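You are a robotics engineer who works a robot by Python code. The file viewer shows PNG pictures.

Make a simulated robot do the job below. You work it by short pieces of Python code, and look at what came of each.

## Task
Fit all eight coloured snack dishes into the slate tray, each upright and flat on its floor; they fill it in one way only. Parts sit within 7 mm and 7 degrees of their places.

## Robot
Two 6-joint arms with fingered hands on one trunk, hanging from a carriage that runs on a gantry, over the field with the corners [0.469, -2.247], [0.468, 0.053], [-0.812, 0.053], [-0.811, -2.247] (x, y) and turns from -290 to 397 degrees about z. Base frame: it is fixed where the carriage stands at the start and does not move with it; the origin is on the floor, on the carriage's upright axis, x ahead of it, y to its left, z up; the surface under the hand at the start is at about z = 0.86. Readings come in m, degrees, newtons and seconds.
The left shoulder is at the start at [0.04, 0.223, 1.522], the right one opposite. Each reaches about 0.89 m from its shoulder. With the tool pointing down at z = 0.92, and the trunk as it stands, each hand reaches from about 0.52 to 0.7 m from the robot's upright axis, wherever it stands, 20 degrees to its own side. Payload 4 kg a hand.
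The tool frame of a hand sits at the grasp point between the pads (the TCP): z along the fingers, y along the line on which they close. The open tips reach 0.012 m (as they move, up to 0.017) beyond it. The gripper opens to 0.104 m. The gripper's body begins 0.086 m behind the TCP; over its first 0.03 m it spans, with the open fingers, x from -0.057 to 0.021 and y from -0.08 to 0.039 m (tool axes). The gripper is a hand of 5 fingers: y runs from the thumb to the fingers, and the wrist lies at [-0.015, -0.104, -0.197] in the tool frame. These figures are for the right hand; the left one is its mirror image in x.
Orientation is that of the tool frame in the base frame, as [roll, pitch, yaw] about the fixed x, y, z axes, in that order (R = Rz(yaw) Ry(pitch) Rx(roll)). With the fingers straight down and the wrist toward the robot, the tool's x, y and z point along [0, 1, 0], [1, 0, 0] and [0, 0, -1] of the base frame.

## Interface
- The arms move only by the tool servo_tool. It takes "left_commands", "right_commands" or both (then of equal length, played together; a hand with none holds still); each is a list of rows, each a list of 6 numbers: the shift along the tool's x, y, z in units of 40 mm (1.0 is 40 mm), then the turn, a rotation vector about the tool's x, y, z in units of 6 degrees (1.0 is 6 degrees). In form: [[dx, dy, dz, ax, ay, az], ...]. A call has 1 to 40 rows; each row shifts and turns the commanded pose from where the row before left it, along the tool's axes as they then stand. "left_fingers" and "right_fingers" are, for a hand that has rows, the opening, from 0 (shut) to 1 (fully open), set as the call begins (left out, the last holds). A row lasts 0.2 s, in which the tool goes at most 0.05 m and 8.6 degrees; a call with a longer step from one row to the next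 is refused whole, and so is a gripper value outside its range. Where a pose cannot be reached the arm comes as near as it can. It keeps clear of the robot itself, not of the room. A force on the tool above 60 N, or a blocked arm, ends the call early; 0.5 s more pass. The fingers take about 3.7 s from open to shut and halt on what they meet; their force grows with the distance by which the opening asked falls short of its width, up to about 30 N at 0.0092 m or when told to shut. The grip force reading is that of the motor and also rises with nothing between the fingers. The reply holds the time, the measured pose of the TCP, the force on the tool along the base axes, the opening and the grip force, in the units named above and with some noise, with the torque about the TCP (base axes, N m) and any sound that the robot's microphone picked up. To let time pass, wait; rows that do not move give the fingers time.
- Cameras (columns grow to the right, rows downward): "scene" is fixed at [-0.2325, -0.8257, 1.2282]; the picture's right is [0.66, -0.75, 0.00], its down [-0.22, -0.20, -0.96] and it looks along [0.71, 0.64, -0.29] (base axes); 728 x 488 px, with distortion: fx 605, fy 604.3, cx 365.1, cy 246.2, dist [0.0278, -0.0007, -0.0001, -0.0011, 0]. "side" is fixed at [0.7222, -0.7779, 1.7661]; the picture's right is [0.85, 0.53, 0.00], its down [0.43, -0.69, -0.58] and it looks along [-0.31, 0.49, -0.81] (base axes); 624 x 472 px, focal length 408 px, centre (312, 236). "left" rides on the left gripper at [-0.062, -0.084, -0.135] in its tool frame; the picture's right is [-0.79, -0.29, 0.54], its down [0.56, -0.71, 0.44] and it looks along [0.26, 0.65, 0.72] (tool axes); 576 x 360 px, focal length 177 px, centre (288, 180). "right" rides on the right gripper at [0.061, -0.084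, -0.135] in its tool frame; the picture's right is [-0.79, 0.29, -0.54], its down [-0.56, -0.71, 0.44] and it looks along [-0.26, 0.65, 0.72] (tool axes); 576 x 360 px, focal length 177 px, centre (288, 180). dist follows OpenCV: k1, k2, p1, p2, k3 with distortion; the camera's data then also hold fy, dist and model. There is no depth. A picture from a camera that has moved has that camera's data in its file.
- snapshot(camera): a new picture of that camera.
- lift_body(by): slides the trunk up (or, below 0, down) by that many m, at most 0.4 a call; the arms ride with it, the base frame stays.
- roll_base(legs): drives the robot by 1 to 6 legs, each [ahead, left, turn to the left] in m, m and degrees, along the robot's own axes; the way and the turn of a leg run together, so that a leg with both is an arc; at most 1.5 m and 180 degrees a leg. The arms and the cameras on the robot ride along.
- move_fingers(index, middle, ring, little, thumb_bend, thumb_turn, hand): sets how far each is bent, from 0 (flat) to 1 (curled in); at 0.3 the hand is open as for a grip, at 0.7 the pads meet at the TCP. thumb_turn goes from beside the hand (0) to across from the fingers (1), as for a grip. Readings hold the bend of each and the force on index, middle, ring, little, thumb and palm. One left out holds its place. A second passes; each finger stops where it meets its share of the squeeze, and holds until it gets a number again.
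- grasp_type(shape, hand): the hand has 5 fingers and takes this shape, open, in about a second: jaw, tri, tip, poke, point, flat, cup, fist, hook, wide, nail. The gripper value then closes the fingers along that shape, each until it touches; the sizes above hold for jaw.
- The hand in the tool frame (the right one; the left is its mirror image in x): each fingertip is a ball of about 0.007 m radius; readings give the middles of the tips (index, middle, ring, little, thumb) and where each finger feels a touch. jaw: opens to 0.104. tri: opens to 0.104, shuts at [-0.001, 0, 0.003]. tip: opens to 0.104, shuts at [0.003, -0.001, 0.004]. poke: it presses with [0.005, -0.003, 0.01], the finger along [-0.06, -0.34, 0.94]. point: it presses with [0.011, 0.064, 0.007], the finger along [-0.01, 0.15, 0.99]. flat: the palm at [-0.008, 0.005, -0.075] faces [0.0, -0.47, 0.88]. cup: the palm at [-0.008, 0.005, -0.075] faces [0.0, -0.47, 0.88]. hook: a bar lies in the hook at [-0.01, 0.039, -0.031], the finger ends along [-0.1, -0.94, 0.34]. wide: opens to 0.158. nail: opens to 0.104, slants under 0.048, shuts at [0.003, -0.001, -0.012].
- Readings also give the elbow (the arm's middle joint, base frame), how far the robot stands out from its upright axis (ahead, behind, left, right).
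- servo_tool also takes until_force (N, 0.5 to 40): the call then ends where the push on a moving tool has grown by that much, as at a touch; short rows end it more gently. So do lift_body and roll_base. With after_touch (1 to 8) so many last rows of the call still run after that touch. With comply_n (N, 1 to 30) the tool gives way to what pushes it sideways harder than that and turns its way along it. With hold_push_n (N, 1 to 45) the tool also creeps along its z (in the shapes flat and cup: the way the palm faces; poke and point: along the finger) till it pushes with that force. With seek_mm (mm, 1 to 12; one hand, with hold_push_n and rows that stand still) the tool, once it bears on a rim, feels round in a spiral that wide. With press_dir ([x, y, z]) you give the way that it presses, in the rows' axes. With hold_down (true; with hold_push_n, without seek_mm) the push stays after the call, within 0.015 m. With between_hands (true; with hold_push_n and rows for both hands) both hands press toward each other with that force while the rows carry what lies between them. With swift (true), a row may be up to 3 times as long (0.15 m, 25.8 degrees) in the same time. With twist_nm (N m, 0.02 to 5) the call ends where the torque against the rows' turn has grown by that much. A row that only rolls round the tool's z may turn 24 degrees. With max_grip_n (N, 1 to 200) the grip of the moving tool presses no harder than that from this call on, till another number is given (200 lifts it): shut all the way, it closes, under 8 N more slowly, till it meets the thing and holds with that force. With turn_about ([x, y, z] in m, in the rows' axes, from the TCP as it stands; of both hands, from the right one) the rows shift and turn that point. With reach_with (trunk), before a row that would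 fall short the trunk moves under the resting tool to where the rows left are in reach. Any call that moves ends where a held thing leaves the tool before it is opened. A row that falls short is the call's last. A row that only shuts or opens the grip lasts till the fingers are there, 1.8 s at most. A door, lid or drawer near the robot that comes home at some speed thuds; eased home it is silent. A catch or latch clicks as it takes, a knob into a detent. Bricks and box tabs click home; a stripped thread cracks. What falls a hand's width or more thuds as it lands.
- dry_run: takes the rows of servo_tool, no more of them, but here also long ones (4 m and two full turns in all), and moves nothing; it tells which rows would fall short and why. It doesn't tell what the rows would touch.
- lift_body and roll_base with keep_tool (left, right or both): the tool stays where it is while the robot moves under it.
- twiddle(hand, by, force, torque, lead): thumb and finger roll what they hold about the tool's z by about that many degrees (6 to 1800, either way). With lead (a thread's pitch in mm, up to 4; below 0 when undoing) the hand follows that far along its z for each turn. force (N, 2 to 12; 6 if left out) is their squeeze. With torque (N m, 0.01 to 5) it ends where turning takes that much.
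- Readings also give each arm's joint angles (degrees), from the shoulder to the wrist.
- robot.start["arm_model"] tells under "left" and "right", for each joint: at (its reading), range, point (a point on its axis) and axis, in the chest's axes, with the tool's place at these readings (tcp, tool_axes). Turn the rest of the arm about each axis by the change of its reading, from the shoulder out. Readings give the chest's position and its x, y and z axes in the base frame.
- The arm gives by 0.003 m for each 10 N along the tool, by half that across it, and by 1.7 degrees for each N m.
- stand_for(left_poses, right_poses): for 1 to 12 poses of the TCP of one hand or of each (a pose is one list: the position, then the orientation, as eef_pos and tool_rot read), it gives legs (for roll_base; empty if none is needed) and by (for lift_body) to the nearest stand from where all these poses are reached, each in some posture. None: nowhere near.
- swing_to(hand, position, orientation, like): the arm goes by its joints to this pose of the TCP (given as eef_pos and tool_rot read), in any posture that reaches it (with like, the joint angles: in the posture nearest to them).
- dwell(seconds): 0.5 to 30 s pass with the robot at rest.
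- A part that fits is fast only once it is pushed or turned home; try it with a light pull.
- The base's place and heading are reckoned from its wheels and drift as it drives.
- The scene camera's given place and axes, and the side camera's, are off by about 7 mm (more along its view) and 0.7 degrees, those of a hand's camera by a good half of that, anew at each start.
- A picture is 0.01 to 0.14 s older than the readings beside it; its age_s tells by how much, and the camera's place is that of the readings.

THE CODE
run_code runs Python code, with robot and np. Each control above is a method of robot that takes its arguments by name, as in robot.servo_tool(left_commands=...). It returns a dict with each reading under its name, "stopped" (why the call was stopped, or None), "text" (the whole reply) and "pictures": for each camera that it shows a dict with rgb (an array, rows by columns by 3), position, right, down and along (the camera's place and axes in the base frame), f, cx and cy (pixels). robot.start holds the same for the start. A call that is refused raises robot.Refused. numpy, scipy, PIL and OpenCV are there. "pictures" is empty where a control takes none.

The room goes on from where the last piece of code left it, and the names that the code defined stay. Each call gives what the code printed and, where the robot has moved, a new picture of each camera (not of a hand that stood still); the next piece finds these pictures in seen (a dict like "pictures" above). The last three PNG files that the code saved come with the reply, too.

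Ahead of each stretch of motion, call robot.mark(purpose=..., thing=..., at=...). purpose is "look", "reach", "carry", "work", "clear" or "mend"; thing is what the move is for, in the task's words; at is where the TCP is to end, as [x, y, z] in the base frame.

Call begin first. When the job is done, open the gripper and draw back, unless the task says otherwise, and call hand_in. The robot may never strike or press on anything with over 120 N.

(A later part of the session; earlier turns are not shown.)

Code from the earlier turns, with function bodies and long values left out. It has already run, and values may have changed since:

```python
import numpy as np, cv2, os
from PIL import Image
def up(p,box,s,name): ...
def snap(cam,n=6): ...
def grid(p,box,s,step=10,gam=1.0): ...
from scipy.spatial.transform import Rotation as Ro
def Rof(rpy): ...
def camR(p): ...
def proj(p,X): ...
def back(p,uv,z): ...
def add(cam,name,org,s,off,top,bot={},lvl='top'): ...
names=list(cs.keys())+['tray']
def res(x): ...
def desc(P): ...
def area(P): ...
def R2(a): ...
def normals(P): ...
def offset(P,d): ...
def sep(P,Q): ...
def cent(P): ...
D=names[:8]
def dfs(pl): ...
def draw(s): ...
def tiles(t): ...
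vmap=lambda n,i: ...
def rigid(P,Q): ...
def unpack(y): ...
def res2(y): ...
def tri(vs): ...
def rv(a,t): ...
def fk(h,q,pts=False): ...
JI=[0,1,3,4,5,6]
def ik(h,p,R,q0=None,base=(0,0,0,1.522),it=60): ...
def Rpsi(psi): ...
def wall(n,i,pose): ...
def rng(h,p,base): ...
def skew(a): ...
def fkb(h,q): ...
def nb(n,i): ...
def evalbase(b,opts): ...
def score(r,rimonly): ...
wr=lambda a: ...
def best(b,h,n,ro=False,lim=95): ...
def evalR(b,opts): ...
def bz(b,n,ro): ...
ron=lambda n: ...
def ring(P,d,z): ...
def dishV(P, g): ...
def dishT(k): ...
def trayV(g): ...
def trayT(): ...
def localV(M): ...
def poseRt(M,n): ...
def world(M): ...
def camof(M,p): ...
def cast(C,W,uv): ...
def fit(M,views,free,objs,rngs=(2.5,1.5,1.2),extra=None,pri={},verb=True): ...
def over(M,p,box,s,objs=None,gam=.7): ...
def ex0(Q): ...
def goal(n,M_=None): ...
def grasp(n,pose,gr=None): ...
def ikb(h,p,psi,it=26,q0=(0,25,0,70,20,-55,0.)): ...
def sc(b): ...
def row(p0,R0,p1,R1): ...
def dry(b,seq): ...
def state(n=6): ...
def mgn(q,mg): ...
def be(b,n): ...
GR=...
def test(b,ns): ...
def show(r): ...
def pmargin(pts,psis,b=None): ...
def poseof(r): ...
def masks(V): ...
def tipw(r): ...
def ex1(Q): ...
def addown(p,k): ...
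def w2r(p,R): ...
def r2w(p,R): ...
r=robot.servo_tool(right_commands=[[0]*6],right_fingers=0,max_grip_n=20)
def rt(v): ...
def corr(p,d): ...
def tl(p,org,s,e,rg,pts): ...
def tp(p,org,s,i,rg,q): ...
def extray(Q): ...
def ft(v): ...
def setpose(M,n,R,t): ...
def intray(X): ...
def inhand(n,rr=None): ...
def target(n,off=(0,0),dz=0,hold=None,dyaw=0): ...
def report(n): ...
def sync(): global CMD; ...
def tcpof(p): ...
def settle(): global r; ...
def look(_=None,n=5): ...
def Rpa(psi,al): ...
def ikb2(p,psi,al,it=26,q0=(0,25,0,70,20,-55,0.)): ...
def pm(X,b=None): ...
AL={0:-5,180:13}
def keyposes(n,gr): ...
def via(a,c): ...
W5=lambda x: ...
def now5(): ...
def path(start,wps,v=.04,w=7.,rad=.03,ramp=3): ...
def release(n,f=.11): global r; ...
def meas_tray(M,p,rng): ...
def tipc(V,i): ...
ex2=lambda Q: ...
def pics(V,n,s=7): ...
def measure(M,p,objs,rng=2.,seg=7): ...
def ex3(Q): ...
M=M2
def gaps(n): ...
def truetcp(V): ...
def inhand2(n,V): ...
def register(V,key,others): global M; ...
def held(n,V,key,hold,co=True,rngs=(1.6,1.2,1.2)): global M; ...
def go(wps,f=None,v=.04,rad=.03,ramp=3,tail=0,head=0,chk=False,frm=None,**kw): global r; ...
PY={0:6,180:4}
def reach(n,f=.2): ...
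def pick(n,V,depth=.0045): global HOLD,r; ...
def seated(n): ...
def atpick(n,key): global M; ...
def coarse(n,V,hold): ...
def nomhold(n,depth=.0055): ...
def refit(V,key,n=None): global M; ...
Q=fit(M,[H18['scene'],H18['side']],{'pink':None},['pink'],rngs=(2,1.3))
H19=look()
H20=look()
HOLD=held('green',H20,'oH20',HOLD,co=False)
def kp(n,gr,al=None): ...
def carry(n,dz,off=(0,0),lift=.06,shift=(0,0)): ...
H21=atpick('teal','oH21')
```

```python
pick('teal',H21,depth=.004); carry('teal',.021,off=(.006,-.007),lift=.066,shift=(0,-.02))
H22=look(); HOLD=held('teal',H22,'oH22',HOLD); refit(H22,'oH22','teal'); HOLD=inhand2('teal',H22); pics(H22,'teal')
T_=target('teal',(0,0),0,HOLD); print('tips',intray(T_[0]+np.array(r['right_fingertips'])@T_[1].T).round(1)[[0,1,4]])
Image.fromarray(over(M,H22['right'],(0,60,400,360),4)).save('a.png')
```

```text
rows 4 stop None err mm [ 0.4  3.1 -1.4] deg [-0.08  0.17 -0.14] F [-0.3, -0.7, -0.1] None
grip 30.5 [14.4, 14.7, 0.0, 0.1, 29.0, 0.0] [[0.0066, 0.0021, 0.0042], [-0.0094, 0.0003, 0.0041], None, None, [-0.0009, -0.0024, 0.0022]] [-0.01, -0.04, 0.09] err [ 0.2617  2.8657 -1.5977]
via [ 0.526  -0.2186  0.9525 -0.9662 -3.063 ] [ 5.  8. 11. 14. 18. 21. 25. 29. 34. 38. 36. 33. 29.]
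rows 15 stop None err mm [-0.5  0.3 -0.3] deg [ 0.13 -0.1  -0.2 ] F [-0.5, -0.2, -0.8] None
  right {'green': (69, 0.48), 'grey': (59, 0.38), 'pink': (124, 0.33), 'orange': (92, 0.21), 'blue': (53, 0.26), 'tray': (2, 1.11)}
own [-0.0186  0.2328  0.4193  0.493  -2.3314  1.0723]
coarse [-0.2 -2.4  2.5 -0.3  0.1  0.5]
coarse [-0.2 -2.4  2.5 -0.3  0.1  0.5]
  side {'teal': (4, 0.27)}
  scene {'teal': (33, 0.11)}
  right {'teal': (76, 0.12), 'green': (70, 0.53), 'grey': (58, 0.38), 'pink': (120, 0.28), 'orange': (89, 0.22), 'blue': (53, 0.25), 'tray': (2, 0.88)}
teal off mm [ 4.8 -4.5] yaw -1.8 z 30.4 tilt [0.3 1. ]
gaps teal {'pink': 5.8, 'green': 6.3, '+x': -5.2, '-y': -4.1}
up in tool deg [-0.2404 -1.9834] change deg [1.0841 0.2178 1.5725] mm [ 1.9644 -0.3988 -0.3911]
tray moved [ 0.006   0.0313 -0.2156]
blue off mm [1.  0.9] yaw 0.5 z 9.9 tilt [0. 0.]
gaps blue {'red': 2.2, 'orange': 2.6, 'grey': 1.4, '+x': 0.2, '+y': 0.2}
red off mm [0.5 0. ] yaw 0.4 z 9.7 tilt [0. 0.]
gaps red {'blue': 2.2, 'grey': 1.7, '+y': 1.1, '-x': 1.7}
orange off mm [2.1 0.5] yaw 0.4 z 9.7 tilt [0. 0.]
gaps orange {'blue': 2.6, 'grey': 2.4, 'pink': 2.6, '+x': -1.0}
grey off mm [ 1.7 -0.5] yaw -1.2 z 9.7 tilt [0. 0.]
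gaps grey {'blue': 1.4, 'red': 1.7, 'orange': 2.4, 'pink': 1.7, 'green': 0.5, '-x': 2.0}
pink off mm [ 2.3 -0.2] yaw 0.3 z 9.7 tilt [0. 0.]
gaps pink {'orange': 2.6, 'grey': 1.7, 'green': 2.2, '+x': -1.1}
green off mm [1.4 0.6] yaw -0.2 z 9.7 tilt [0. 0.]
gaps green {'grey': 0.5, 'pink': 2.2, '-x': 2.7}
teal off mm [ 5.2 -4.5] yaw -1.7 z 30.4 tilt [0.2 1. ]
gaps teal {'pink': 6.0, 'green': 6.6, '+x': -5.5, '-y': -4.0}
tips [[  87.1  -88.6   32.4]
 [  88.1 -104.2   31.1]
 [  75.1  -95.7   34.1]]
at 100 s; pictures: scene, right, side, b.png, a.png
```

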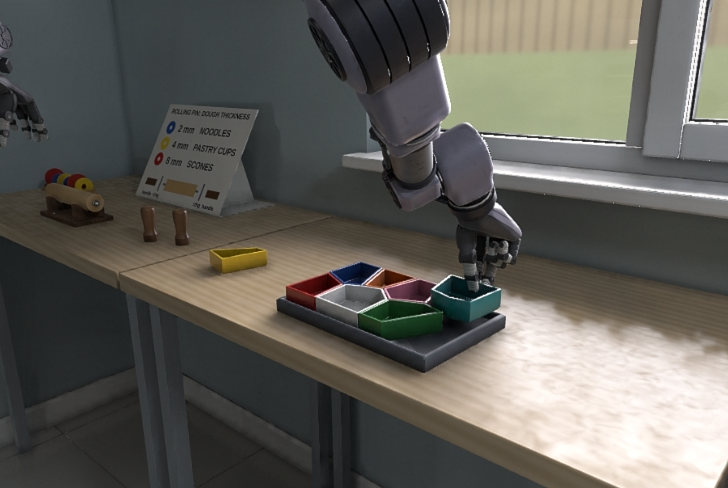

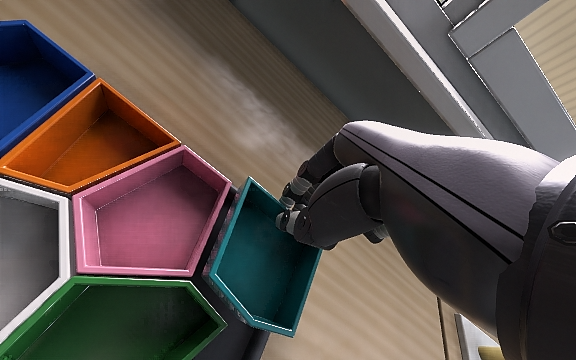

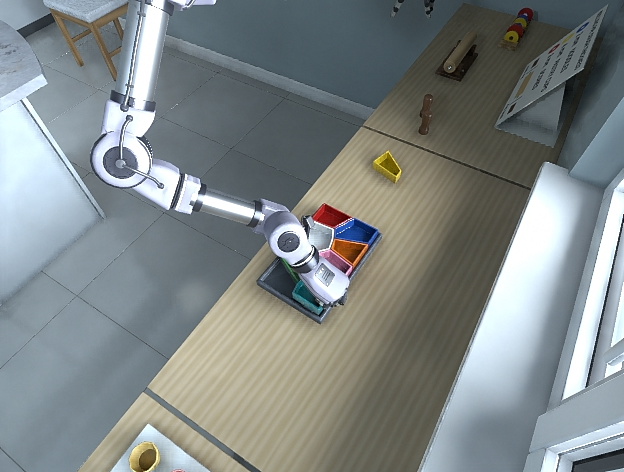

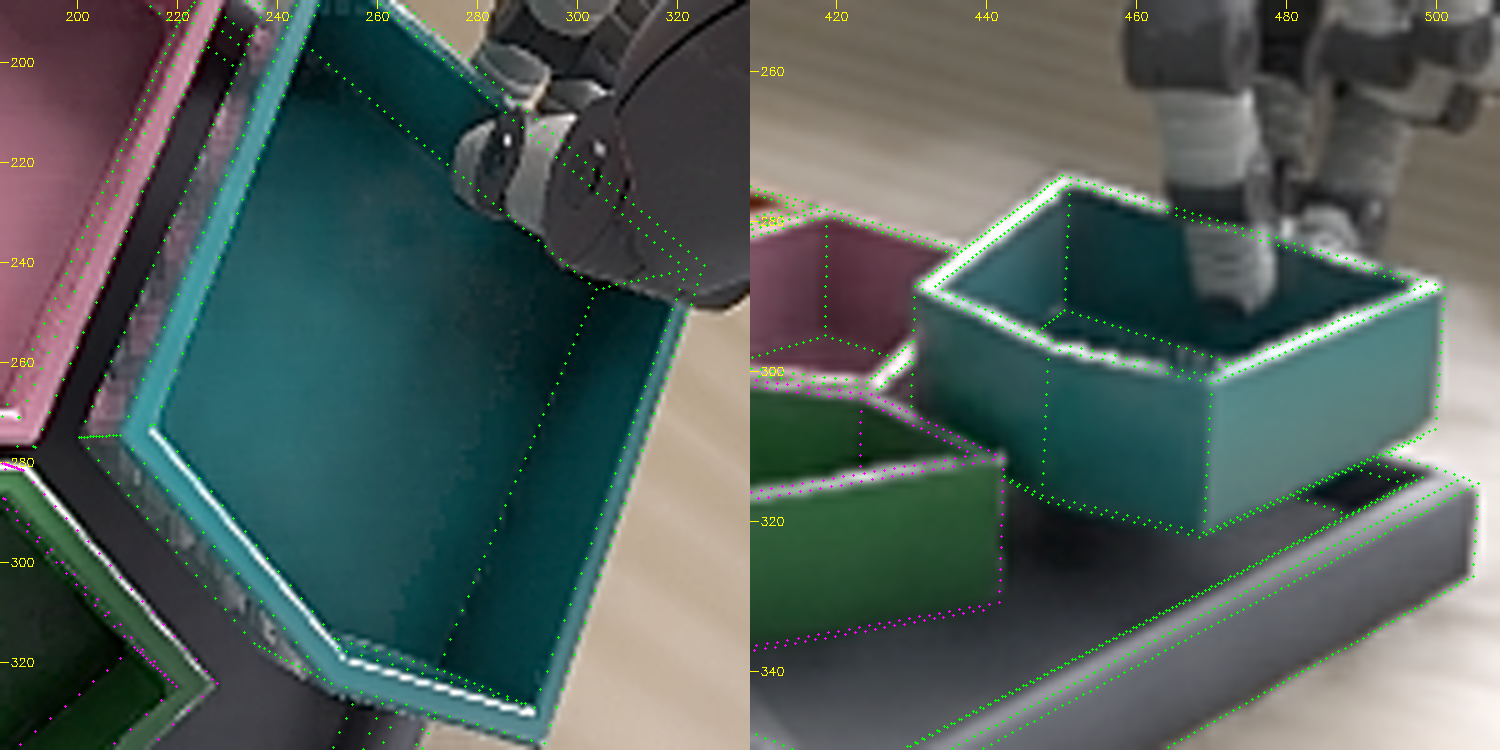

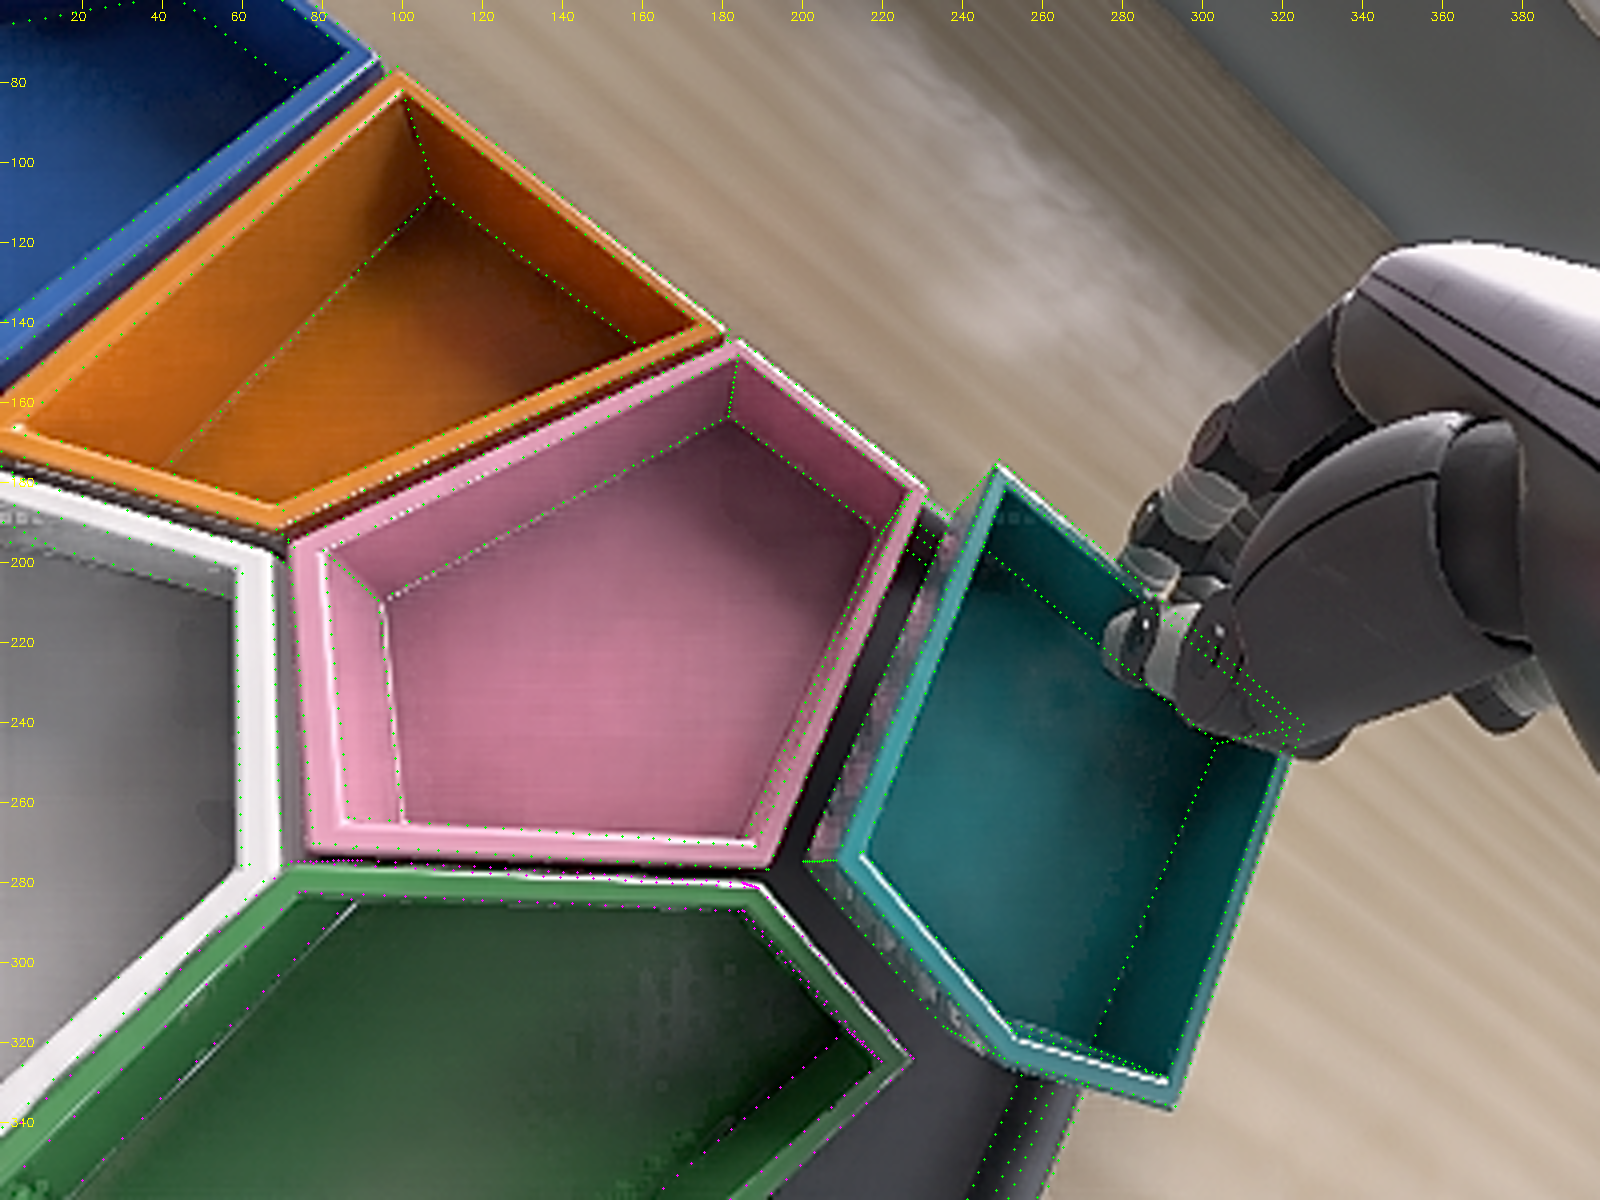

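```python
go([target('teal',(.001,.0002),.015,HOLD),target('teal',(.0013,0),-.0008,HOLD)],v=.005,rad=.002,ramp=1,tail=2,frm=H22,until_force=5,chk=True)
H23=look(); HOLD=held('teal',H23,'oH23',HOLD,co=False); pics(H23,'teal')
```

```text
rows 8 stop None err mm [0.8 0.4 0.8] deg [0.21 0.06 0.03] F [-1.1, 0.0, 0.8] [-0.11, -0.22, 0.25]
  right {'green': (52, 0.51), 'grey': (71, 0.3), 'pink': (130, 0.26), 'orange': (104, 0.15), 'blue': (42, 0.28), 'tray': (1, 0.82)}
own [-0.5667  0.5972 -0.426  -2.7123 -0.6729 -4.4578]
  side {'teal': (2, 0.68)}
  scene {'teal': (28, 0.18)}
  right {'teal': (56, 0.13), 'green': (49, 0.48), 'grey': (71, 0.27), 'pink': (123, 0.27), 'orange': (92, 0.16), 'blue': (42, 0.28), 'tray': (1, 0.97)}
teal off mm [0.5 0.3] yaw -0.0 z 9.6 tilt [0.2 0.6]
gaps teal {'pink': 0.8, 'green': 1.2, '+x': 0.8, '-y': 1.7}
up in tool deg [-0.4907 -1.6321] change deg [0.3193 0.2493 0.1841] mm [ 0.1825 -0.2927 -0.1582]
at 102 s; pictures: scene, right, side, b.png
```

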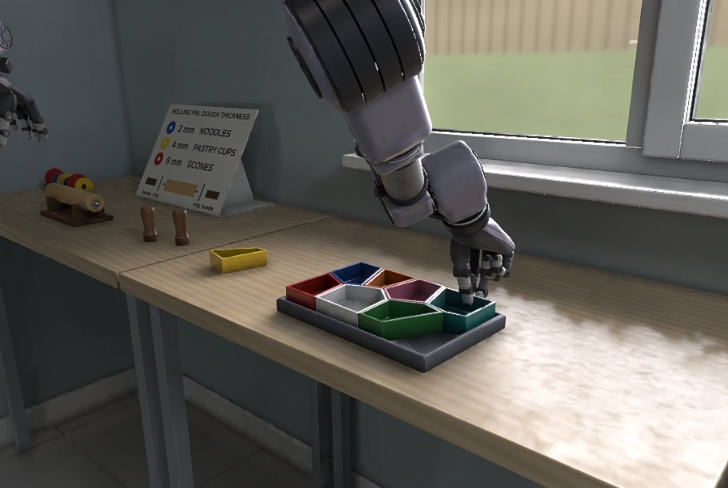

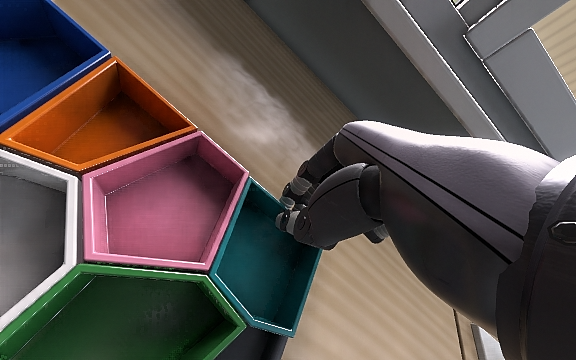

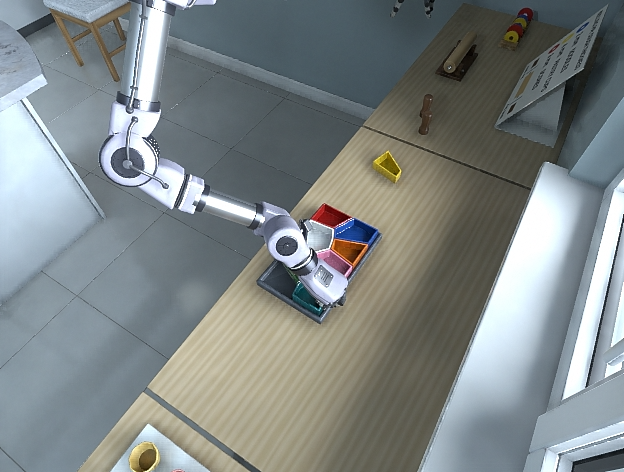

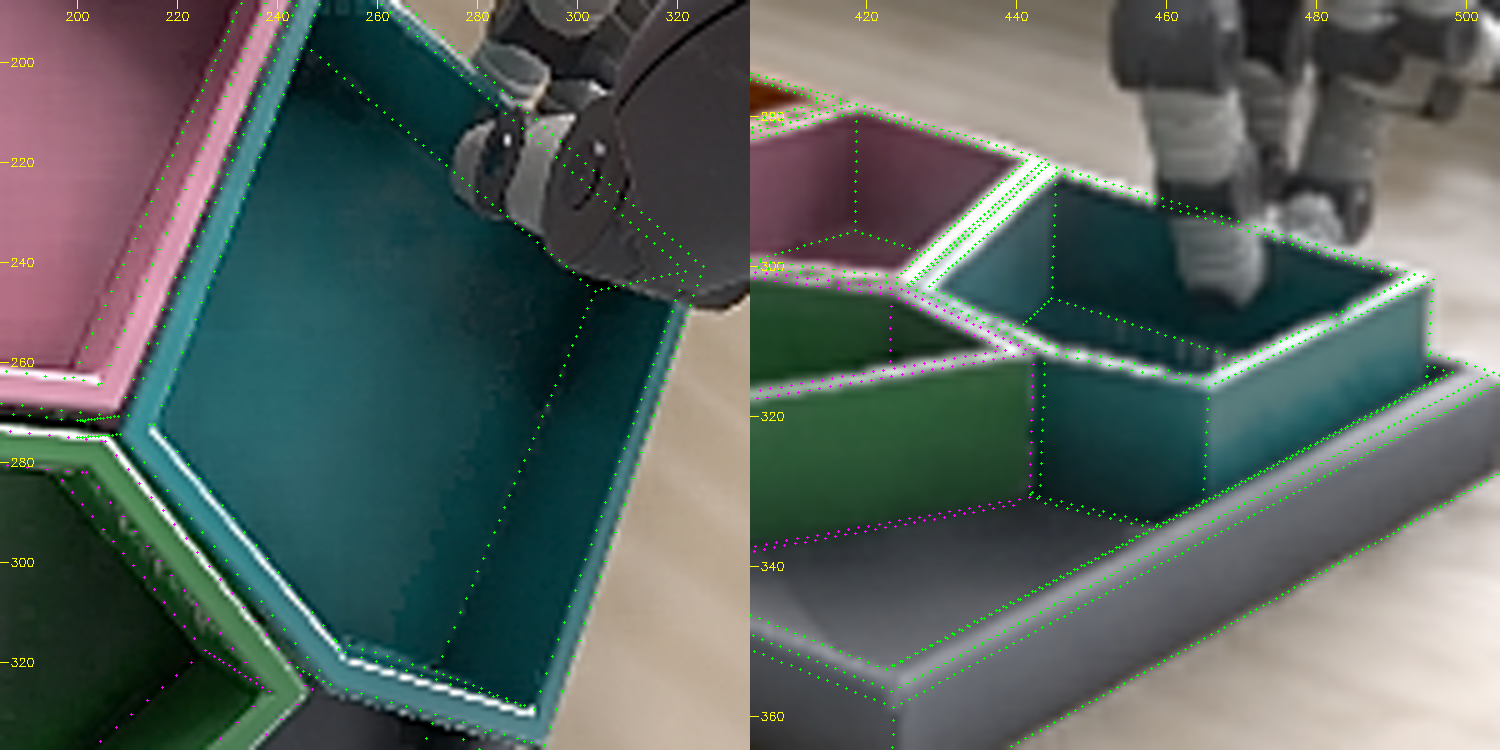

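```python
release('teal',.1); seated('teal'); AL[180]=12; PY[180]=4
X=kp('yellow',GR['yellow']); s=now5(); m1=via(s+[0,0,.01,0,0],X[0]+[0,0,.01,0,0]); m1[2]=.945
X[2,1]-=.025; X[2:4,2]=.95; m2=via(X[2],X[3])
seq=[m1,X[0],X[1],X[1]+[0,0,.022,0,0],X[2],m2,X[3],X[4]]; print(*pm(seq)[0][:,JI].round().astype(int))
p,R=poseof(r); rows=[]
for x_ in seq:
    p1,R1=w2r(*W5(x_)); rows.append(row(p,R,p1,R1)); p,R=p1,R1
print(robot.dry_run(right_commands=rows)['text'].split('right fingertips')[0])
```

```text
open 0.0124 [0.1, 0.1, 0.1, 0.0, 0.0, 0.0] [0.1, 0.4, -0.2]
rows 3 stop None err mm [-1.9 -2.7 -0.5] deg [-0.18  0.19 -0.04] F [0.7, -0.5, 0.2] None
via [ 0.4759 -0.1471  0.933  72.3267  4.902 ] [20. 20. 21. 24. 29. 34. 34. 29. 24. 19. 14. 10.  6.]
via [ 0.4109 -0.1762  0.95   84.8514 12.    ] [ 9. 14. 19. 25. 31. 35. 35. 31. 26. 23. 23. 21. 19.]
[-17  22 104  49 -54 -44] [  0 -10  86  31 -55 -60] [  2  -9  78  34 -50 -64] [  0 -10  84  32 -53 -61] [ -3  -8  95  31 -60 -57] [-28  32 109  72 -47 -63] [ -48   65   84  146  -46 -125] [ -35   52   73  129  -55 -121]
every row is in reach
at 104 s; pictures: scene, right, side
```

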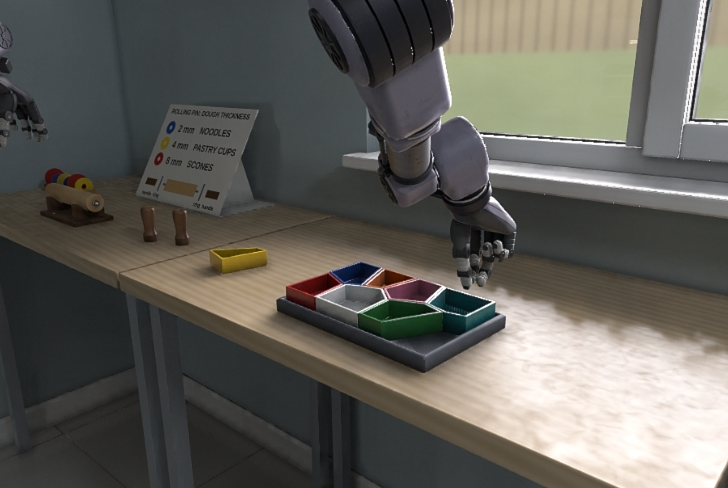

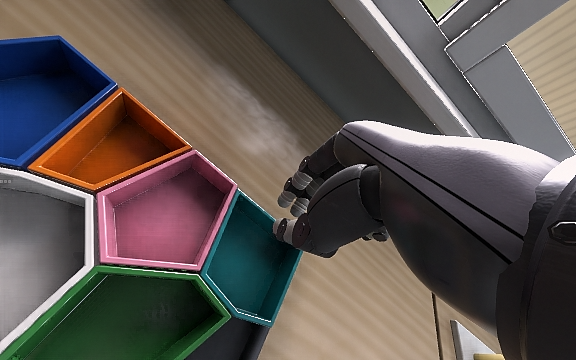

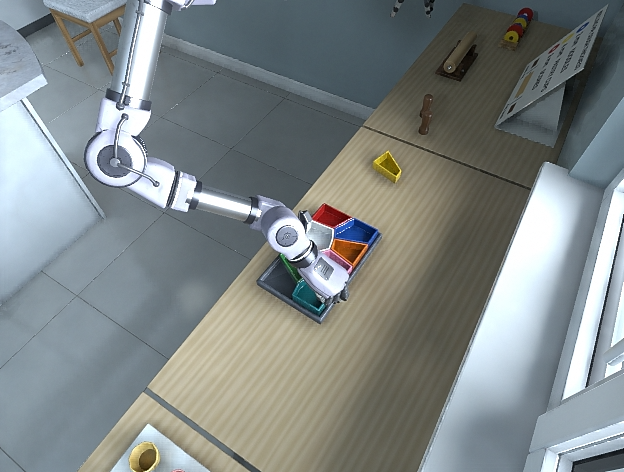

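```python
reach('yellow',.18); H24=atpick('yellow','oH24'); refit(H24,'oH24')
```

```text
via [ 0.4759 -0.1471  0.933  72.3267  4.902 ] [20. 20. 21. 24. 29. 34. 34. 29. 24. 19. 14. 10.  6.]
rows 18 stop None err mm [-0.7  2.5  1. ] deg [ 0.   -0.51  0.35] F [0.2, 0.4, 0.4] None
  right {'yellow': (35, 0.13)}
own [ 1.3403  1.7155 -0.8325 -1.9762  1.5517 -0.8317]
  side {'yellow': (7, 0.17), 'teal': (19, 0.15)}
  scene {'yellow': (29, 0.2), 'teal': (40, 0.18)}
  right {'yellow': (35, 0.15)}
moved [-0.3328  0.4351 -5.8941]
teal off mm [ 0.3 -0.2] yaw -0.1 z 9.7 tilt [0. 0.]
gaps teal {'pink': 1.2, 'green': 1.2, '+x': 0.9, '-y': 1.2}
tray moved [ 0.0044 -0.0249  0.0055]
blue off mm [1.2 0.8] yaw 0.4 z 9.9 tilt [0. 0.]
gaps blue {'red': 2.5, 'orange': 2.4, 'grey': 2.0, '+x': 0.0, '+y': 0.4}
red off mm [0.5 0.1] yaw 0.3 z 9.7 tilt [0. 0.]
gaps red {'blue': 2.5, 'grey': 1.9, '+y': 1.1, '-x': 1.7}
orange off mm [2.1 0.6] yaw 0.4 z 9.7 tilt [0. 0.]
gaps orange {'blue': 2.4, 'grey': 2.7, 'pink': 2.5, '+x': -1.0}
grey off mm [ 1.4 -0.4] yaw -0.7 z 9.7 tilt [0. 0.]
gaps grey {'blue': 2.0, 'red': 1.9, 'orange': 2.7, 'pink': 2.3, 'green': 0.9, '-x': 2.1}
pink off mm [2.5 0. ] yaw 0.4 z 9.7 tilt [0. 0.]
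gaps pink {'orange': 2.5, 'grey': 2.3, 'green': 2.8, 'teal': 1.2, '+x': -1.3}
green off mm [1.2 0.5] yaw -0.1 z 9.7 tilt [0. 0.]
gaps green {'grey': 0.9, 'pink': 2.8, 'teal': 1.3, '-x': 2.5}
teal off mm [ 0.3 -0.2] yaw -0.1 z 9.7 tilt [0. 0.]
gaps teal {'pink': 1.2, 'green': 1.3, '+x': 0.9, '-y': 1.2}
at 108 s; pictures: scene, right, side, b.png
```

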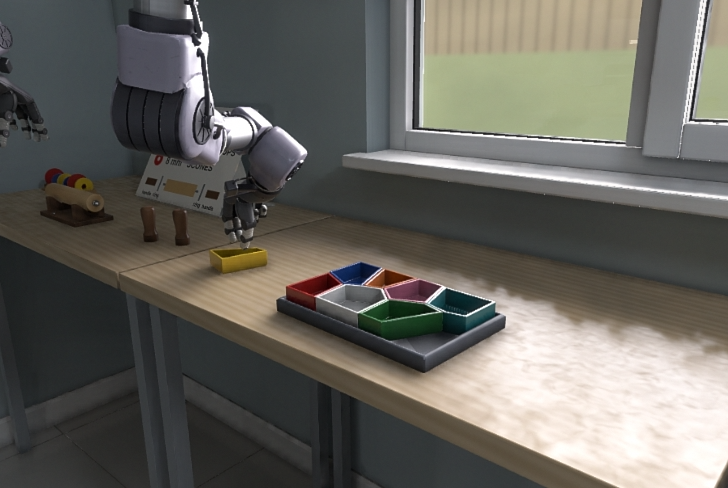

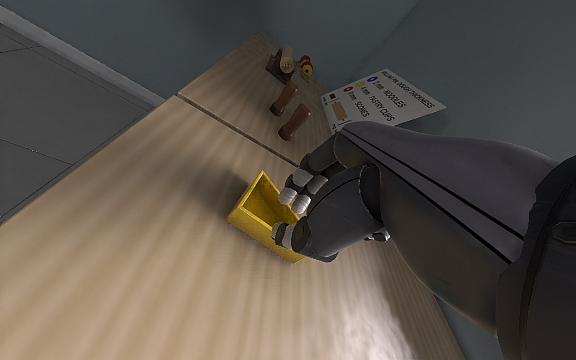

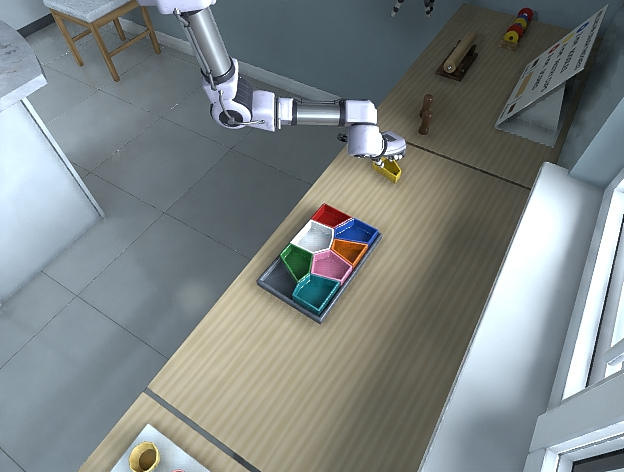

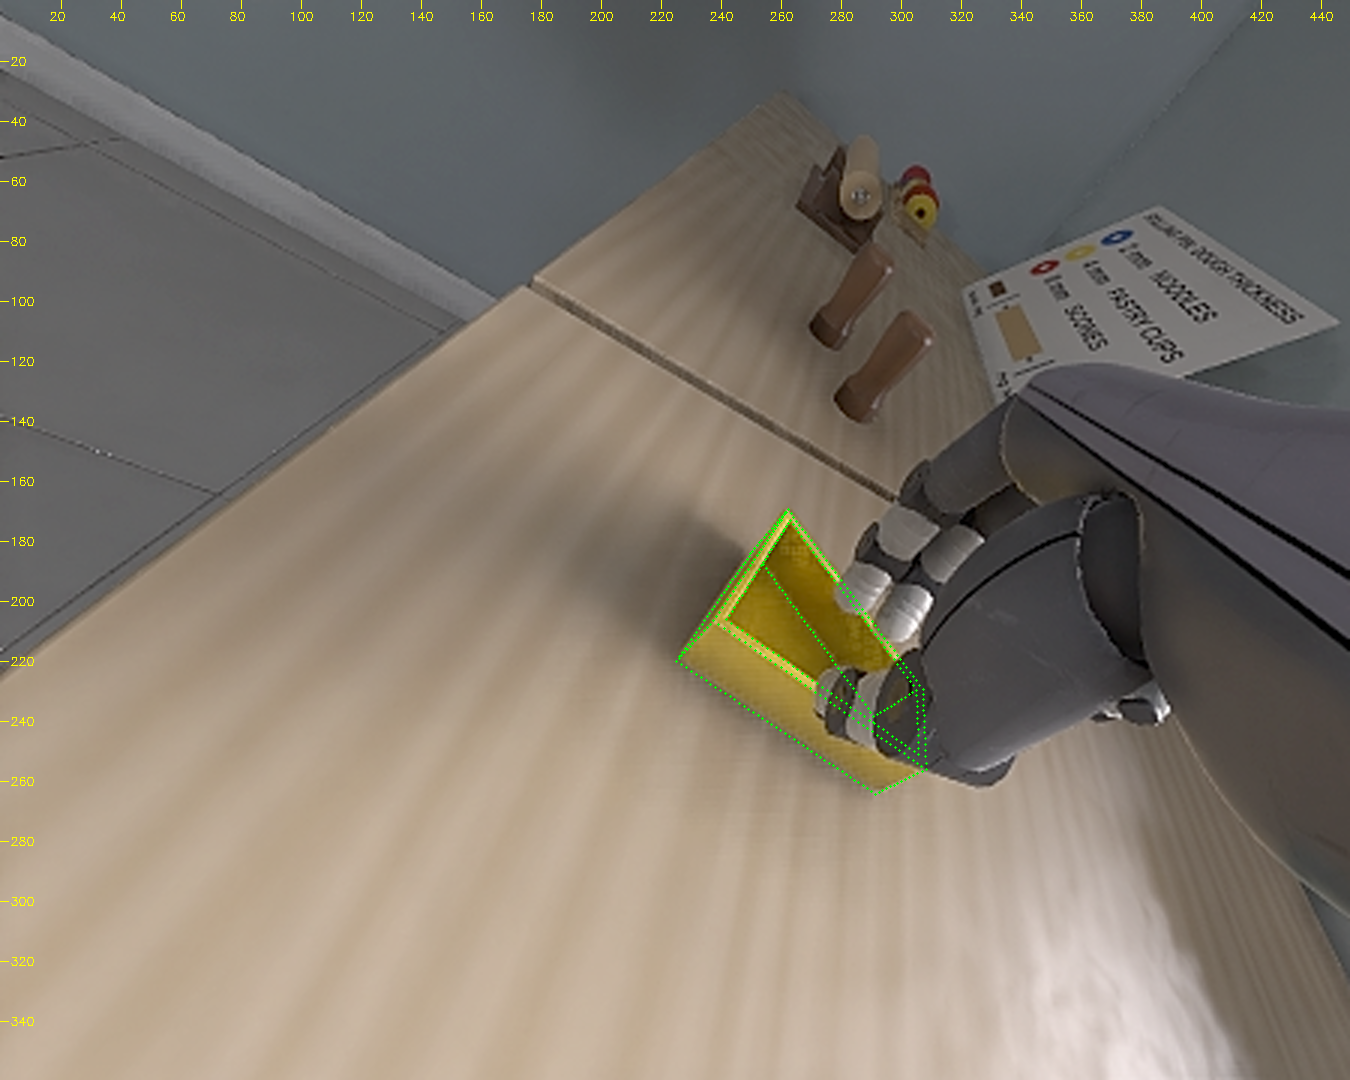

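```python
pick('yellow',H24,depth=.003); carry('yellow',.023,off=(-.009,-.006),lift=.063,shift=(0,-.027))
H25=look(); HOLD=held('yellow',H25,'oH25',HOLD); refit(H25,'oH25','yellow'); HOLD=inhand2('yellow',H25); pics(H25,'yellow')
T_=target('yellow',(0,0),0,HOLD); print('tips',intray(T_[0]+np.array(r['right_fingertips'])@T_[1].T).round(1)[[0,1,4]])
```

```text
rows 4 stop None err mm [-1.4  0.2 -2.1] deg [0.03 0.27 0.1 ] F [-0.7, 0.8, 0.5] None
grip 29.5 [14.2, 14.0, 0.0, 0.0, 28.3, 0.1] [[0.0061, 0.0038, 0.0024], [-0.0102, 0.0037, 0.0031], None, None, [-0.0009, -0.0012, 0.0035]] [0.13, 0.06, 0.13] err [-1.9137  0.0903 -2.3863]
via [ 0.4031 -0.1799  0.9498 84.7714 11.93  ] [ 9. 14. 19. 25. 31. 34. 34. 29. 25. 22. 22. 19. 17.]
rows 20 stop None err mm [-1.1  2.5 -1.4] deg [ 0.04 -0.11 -0.13] F [0.4, 0.2, -0.8] None
  right {'teal': (18, 0.06), 'green': (1, 0.62), 'grey': (11, 0.13), 'red': (6, 0.15), 'tray': (37, 0.05)}
own [ 0.5374 -0.2744 -0.5291 -0.1455  0.3675  0.6367]
coarse [-0.5  0.   0.3  0.5  0.4  0.5]
coarse [-0.5 -0.   0.3  0.5  0.4  0.6]
  side {'yellow': (2, 0.19)}
  scene {'yellow': (29, 0.05)}
  right {'yellow': (27, 0.22), 'teal': (17, 0.06), 'grey': (10, 0.11), 'red': (6, 0.16), 'tray': (37, 0.06)}
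yellow off mm [-11.8  -3. ] yaw -0.7 z 32.0 tilt [-1.1  0.6]
gaps yellow {'green': 10.0, '-x': -10.8, '-y': -2.2}
up in tool deg [-0.4178 13.0322] change deg [1.1031 0.5854 0.7321] mm [1.8339 0.8225 0.2817]
tray moved [ 0.0146 -0.0075  0.2967]
blue off mm [1.2 0.8] yaw 0.4 z 9.9 tilt [0. 0.]
gaps blue {'red': 2.5, 'orange': 2.4, 'grey': 2.1, '+x': -0.0, '+y': 0.4}
red off mm [0.6 0.2] yaw 0.3 z 9.7 tilt [0. 0.]
gaps red {'blue': 2.5, 'grey': 1.9, '+y': 1.0, '-x': 1.8}
orange off mm [2.  0.5] yaw 0.4 z 9.7 tilt [0. 0.]
gaps orange {'blue': 2.4, 'grey': 2.7, 'pink': 2.6, '+x': -1.0}
grey off mm [ 1.3 -0.3] yaw -0.7 z 9.7 tilt [0. 0.]
gaps grey {'blue': 2.1, 'red': 1.9, 'orange': 2.7, 'pink': 2.3, 'green': 1.5, '-x': 2.0}
pink off mm [ 2.3 -0.1] yaw 0.4 z 9.7 tilt [0. 0.]
gaps pink {'orange': 2.6, 'grey': 2.3, 'green': 2.7, 'teal': 1.1, '+x': -1.1}
green off mm [ 1.3 -0. ] yaw -0.1 z 9.7 tilt [0. 0.]
gaps green {'grey': 1.5, 'pink': 2.7, 'teal': 0.8, '-x': 2.6}
teal off mm [ 0.1 -0.1] yaw 0.0 z 9.7 tilt [0. 0.]
gaps teal {'pink': 1.1, 'green': 0.8, '+x': 1.2, '-y': 1.3}
yellow off mm [-11.9  -3. ] yaw -0.8 z 32.0 tilt [-1.   0.6]
gaps yellow {'green': 9.7, '-x': -10.8, '-y': -2.2}
tips [[ -53.6 -131.1   31.9]
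 [ -37.2 -130.4   32.3]
 [ -46.3 -143.1   30.8]]
at 115 s; pictures: scene, right, side, b.png
```

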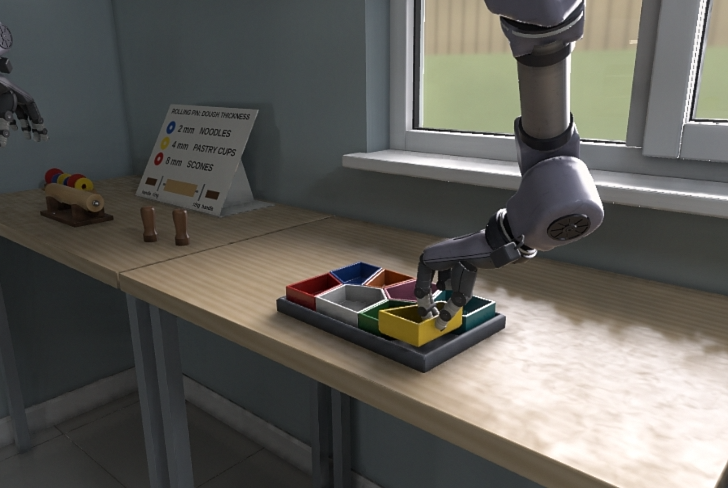

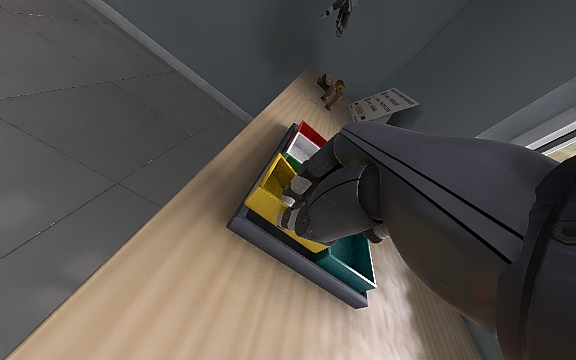

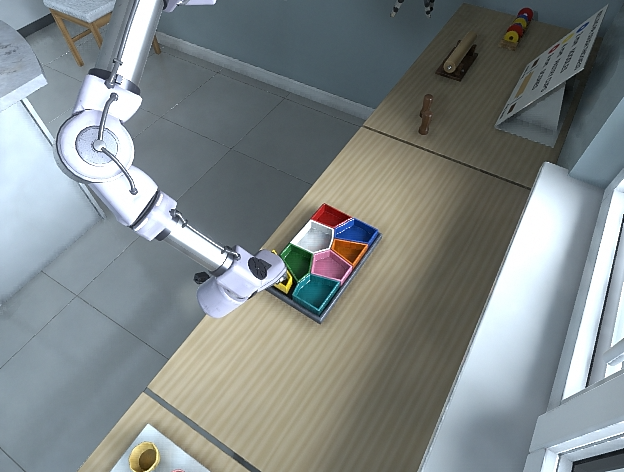

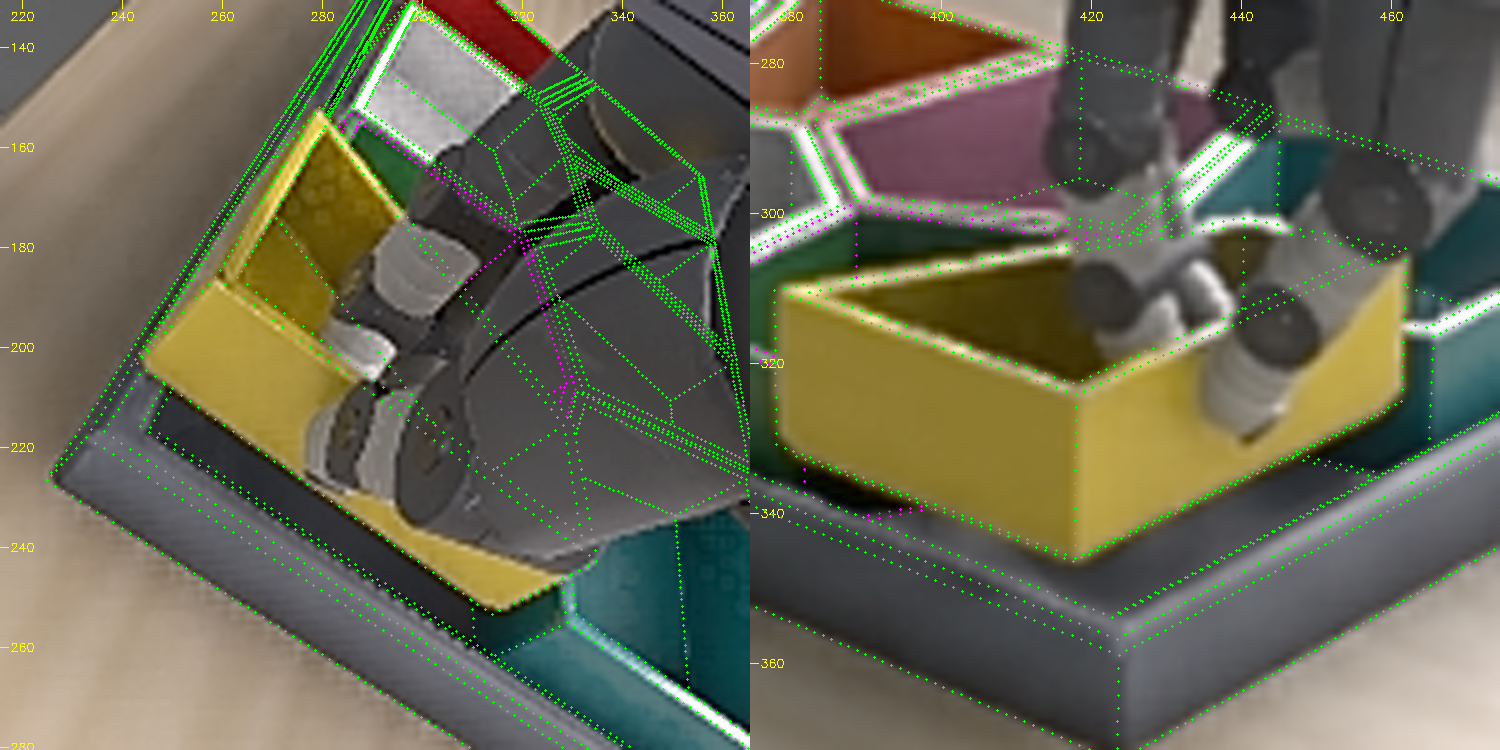

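```python
go([target('yellow',(.0011,.0007),.016,HOLD),target('yellow',(.0008,.0005),-.0002,HOLD)],v=.005,rad=.002,ramp=1,tail=2,frm=H25,until_force=5,chk=True)
H26=look(); HOLD=held('yellow',H26,'oH26',HOLD,co=False); pics(H26,'yellow')
```

```text
rows 10 stop None err mm [-2.4 -0.7  1. ] deg [0.03 0.01 0.24] F [-0.4, -0.1, -0.6] [-0.08, 0.37, -1.47]
  right {'teal': (18, 0.13), 'green': (4, 0.4), 'grey': (15, 0.45), 'red': (11, 0.08), 'tray': (46, 0.04)}
own [ 0.8073  0.0023  1.0772 -0.7957  0.5875 -0.7796]
  side {}
  scene {'yellow': (13, 0.07)}
  right {'yellow': (15, 0.08), 'teal': (18, 0.1), 'green': (6, 0.36), 'grey': (12, 0.15), 'red': (8, 0.06), 'tray': (46, 0.06)}
yellow off mm [-1.6  0.3] yaw -0.2 z 9.2 tilt [0.2 1.7]
gaps yellow {'green': 2.8, 'teal': 3.5, '-x': -0.3, '-y': 1.6}
up in tool deg [-2.1417 12.6852] change deg [-0.3042  1.6012  0.7935] mm [ 1.0177 -0.5789  0.9683]
at 118 s; pictures: scene, right, side, b.png
```

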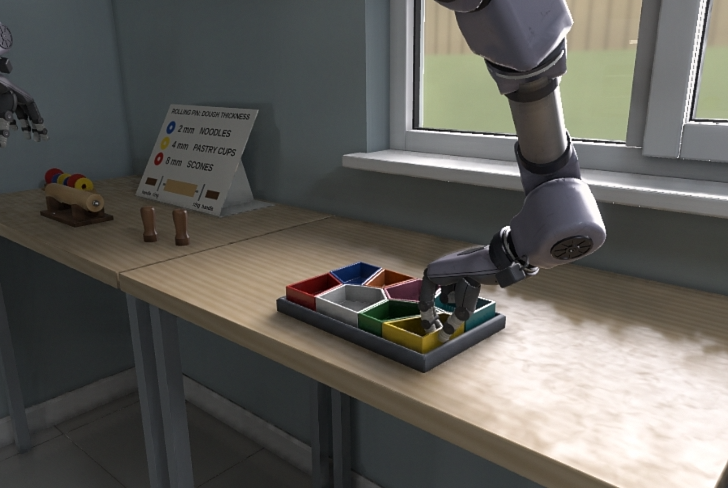

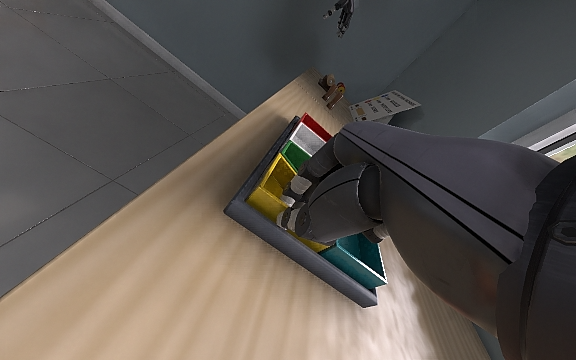

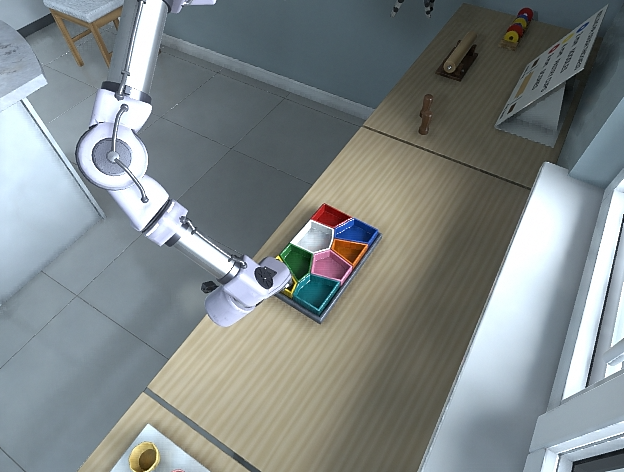

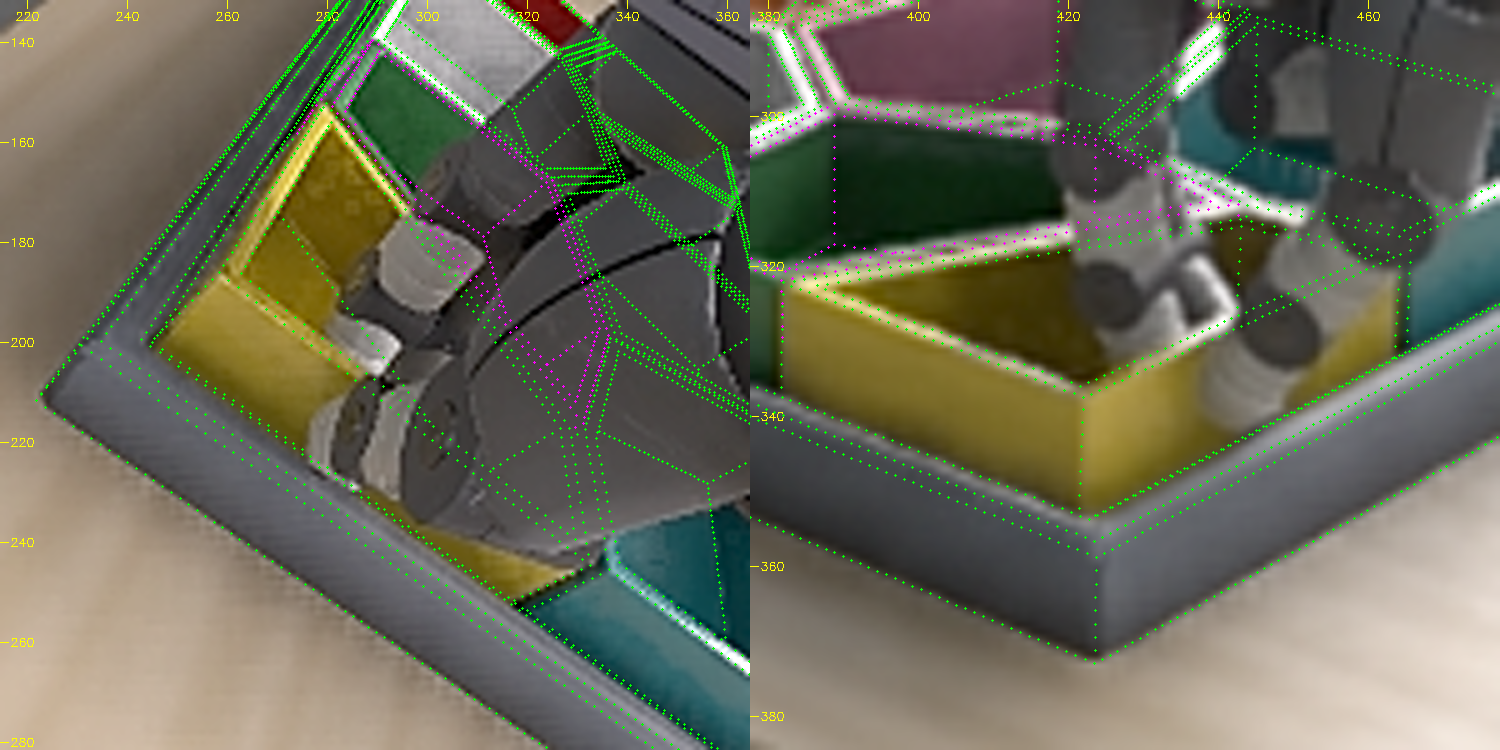

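```python
release('yellow',.08); seated('yellow')
s=now5(); e=np.array([.35,-.30,1.04,88,0]); X=s+np.linspace(0,1,7)[:,None]*(e-s); print(pm(X)[1].round())
robot.mark(purpose='clear',thing='slate tray with the eight dishes',at=[.35,-.30,1.04])
go([W5(s+[0,.005,.03,0,-2]),W5(e)],f=1,chk=True)
HF=look(n=8)
Q=fit(M,[HF['scene'],HF['side']],{**{n:None for n in D},'tray':[0,1,2]},names,rngs=(2,1.3)); M=Q
for n in D: report(n)
print('tray',M['tray'][:3],'opening',r['right_opening'])
Image.fromarray(grid(HF['scene'],(265,240,520,385),6,gam=.75)).save('a.png')
Image.fromarray(grid(HF['side'],(245,190,395,330),8,gam=.8)).save('b.png')
```

```text
open 0.01 [0.0, 0.0, 0.0, 0.0, 0.5, 0.0] [-0.5, 0.0, -0.5]
rows 3 stop None err mm [ 0.  -1.1  0.5] deg [0.08 0.01 0.02] F [-0.8, 0.3, -0.2] None
[ 24.  18.  11.   5. -99. -99. -99.]
Traceback (most recent call last):
  File "code63", line 5, in <module>
    go([W5(s+[0,.005,.03,0,-2]),W5(e)],f=1,chk=True)
    ~~^^^^^^^^^^^^^^^^^^^^^^^^^^^^^^^^^^^^^^^^^^^^^^
  File "code41", line 7, in go
    t=robot.dry_run(right_commands=rows)['text']; assert t.startswith('every row'),t
                                                         ~~~~~~~~~~~~^^^^^^^^^^^^^
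AssertionError: right hand would fall short: row 4, 5, 6, 7, 8 (row 4: joint 4 at its end (1 is at the shoulder); short by 0.006 m and 1.0 degrees; the last pose is in reach with the trunk moved by 0.05 m; with reach_with the robot looks for a place from which the rows are in reach)
right fingertips at the last pose, as now bent (base frame): [[0.346, -0.288, 1.035], [0.362, -0.288, 1.035], [0.377, -0.307, 1.095], [0.393, -0.31, 1.101], [0.352, -0.311, 1.036]]
at 120 s; pictures: scene, right, side
```

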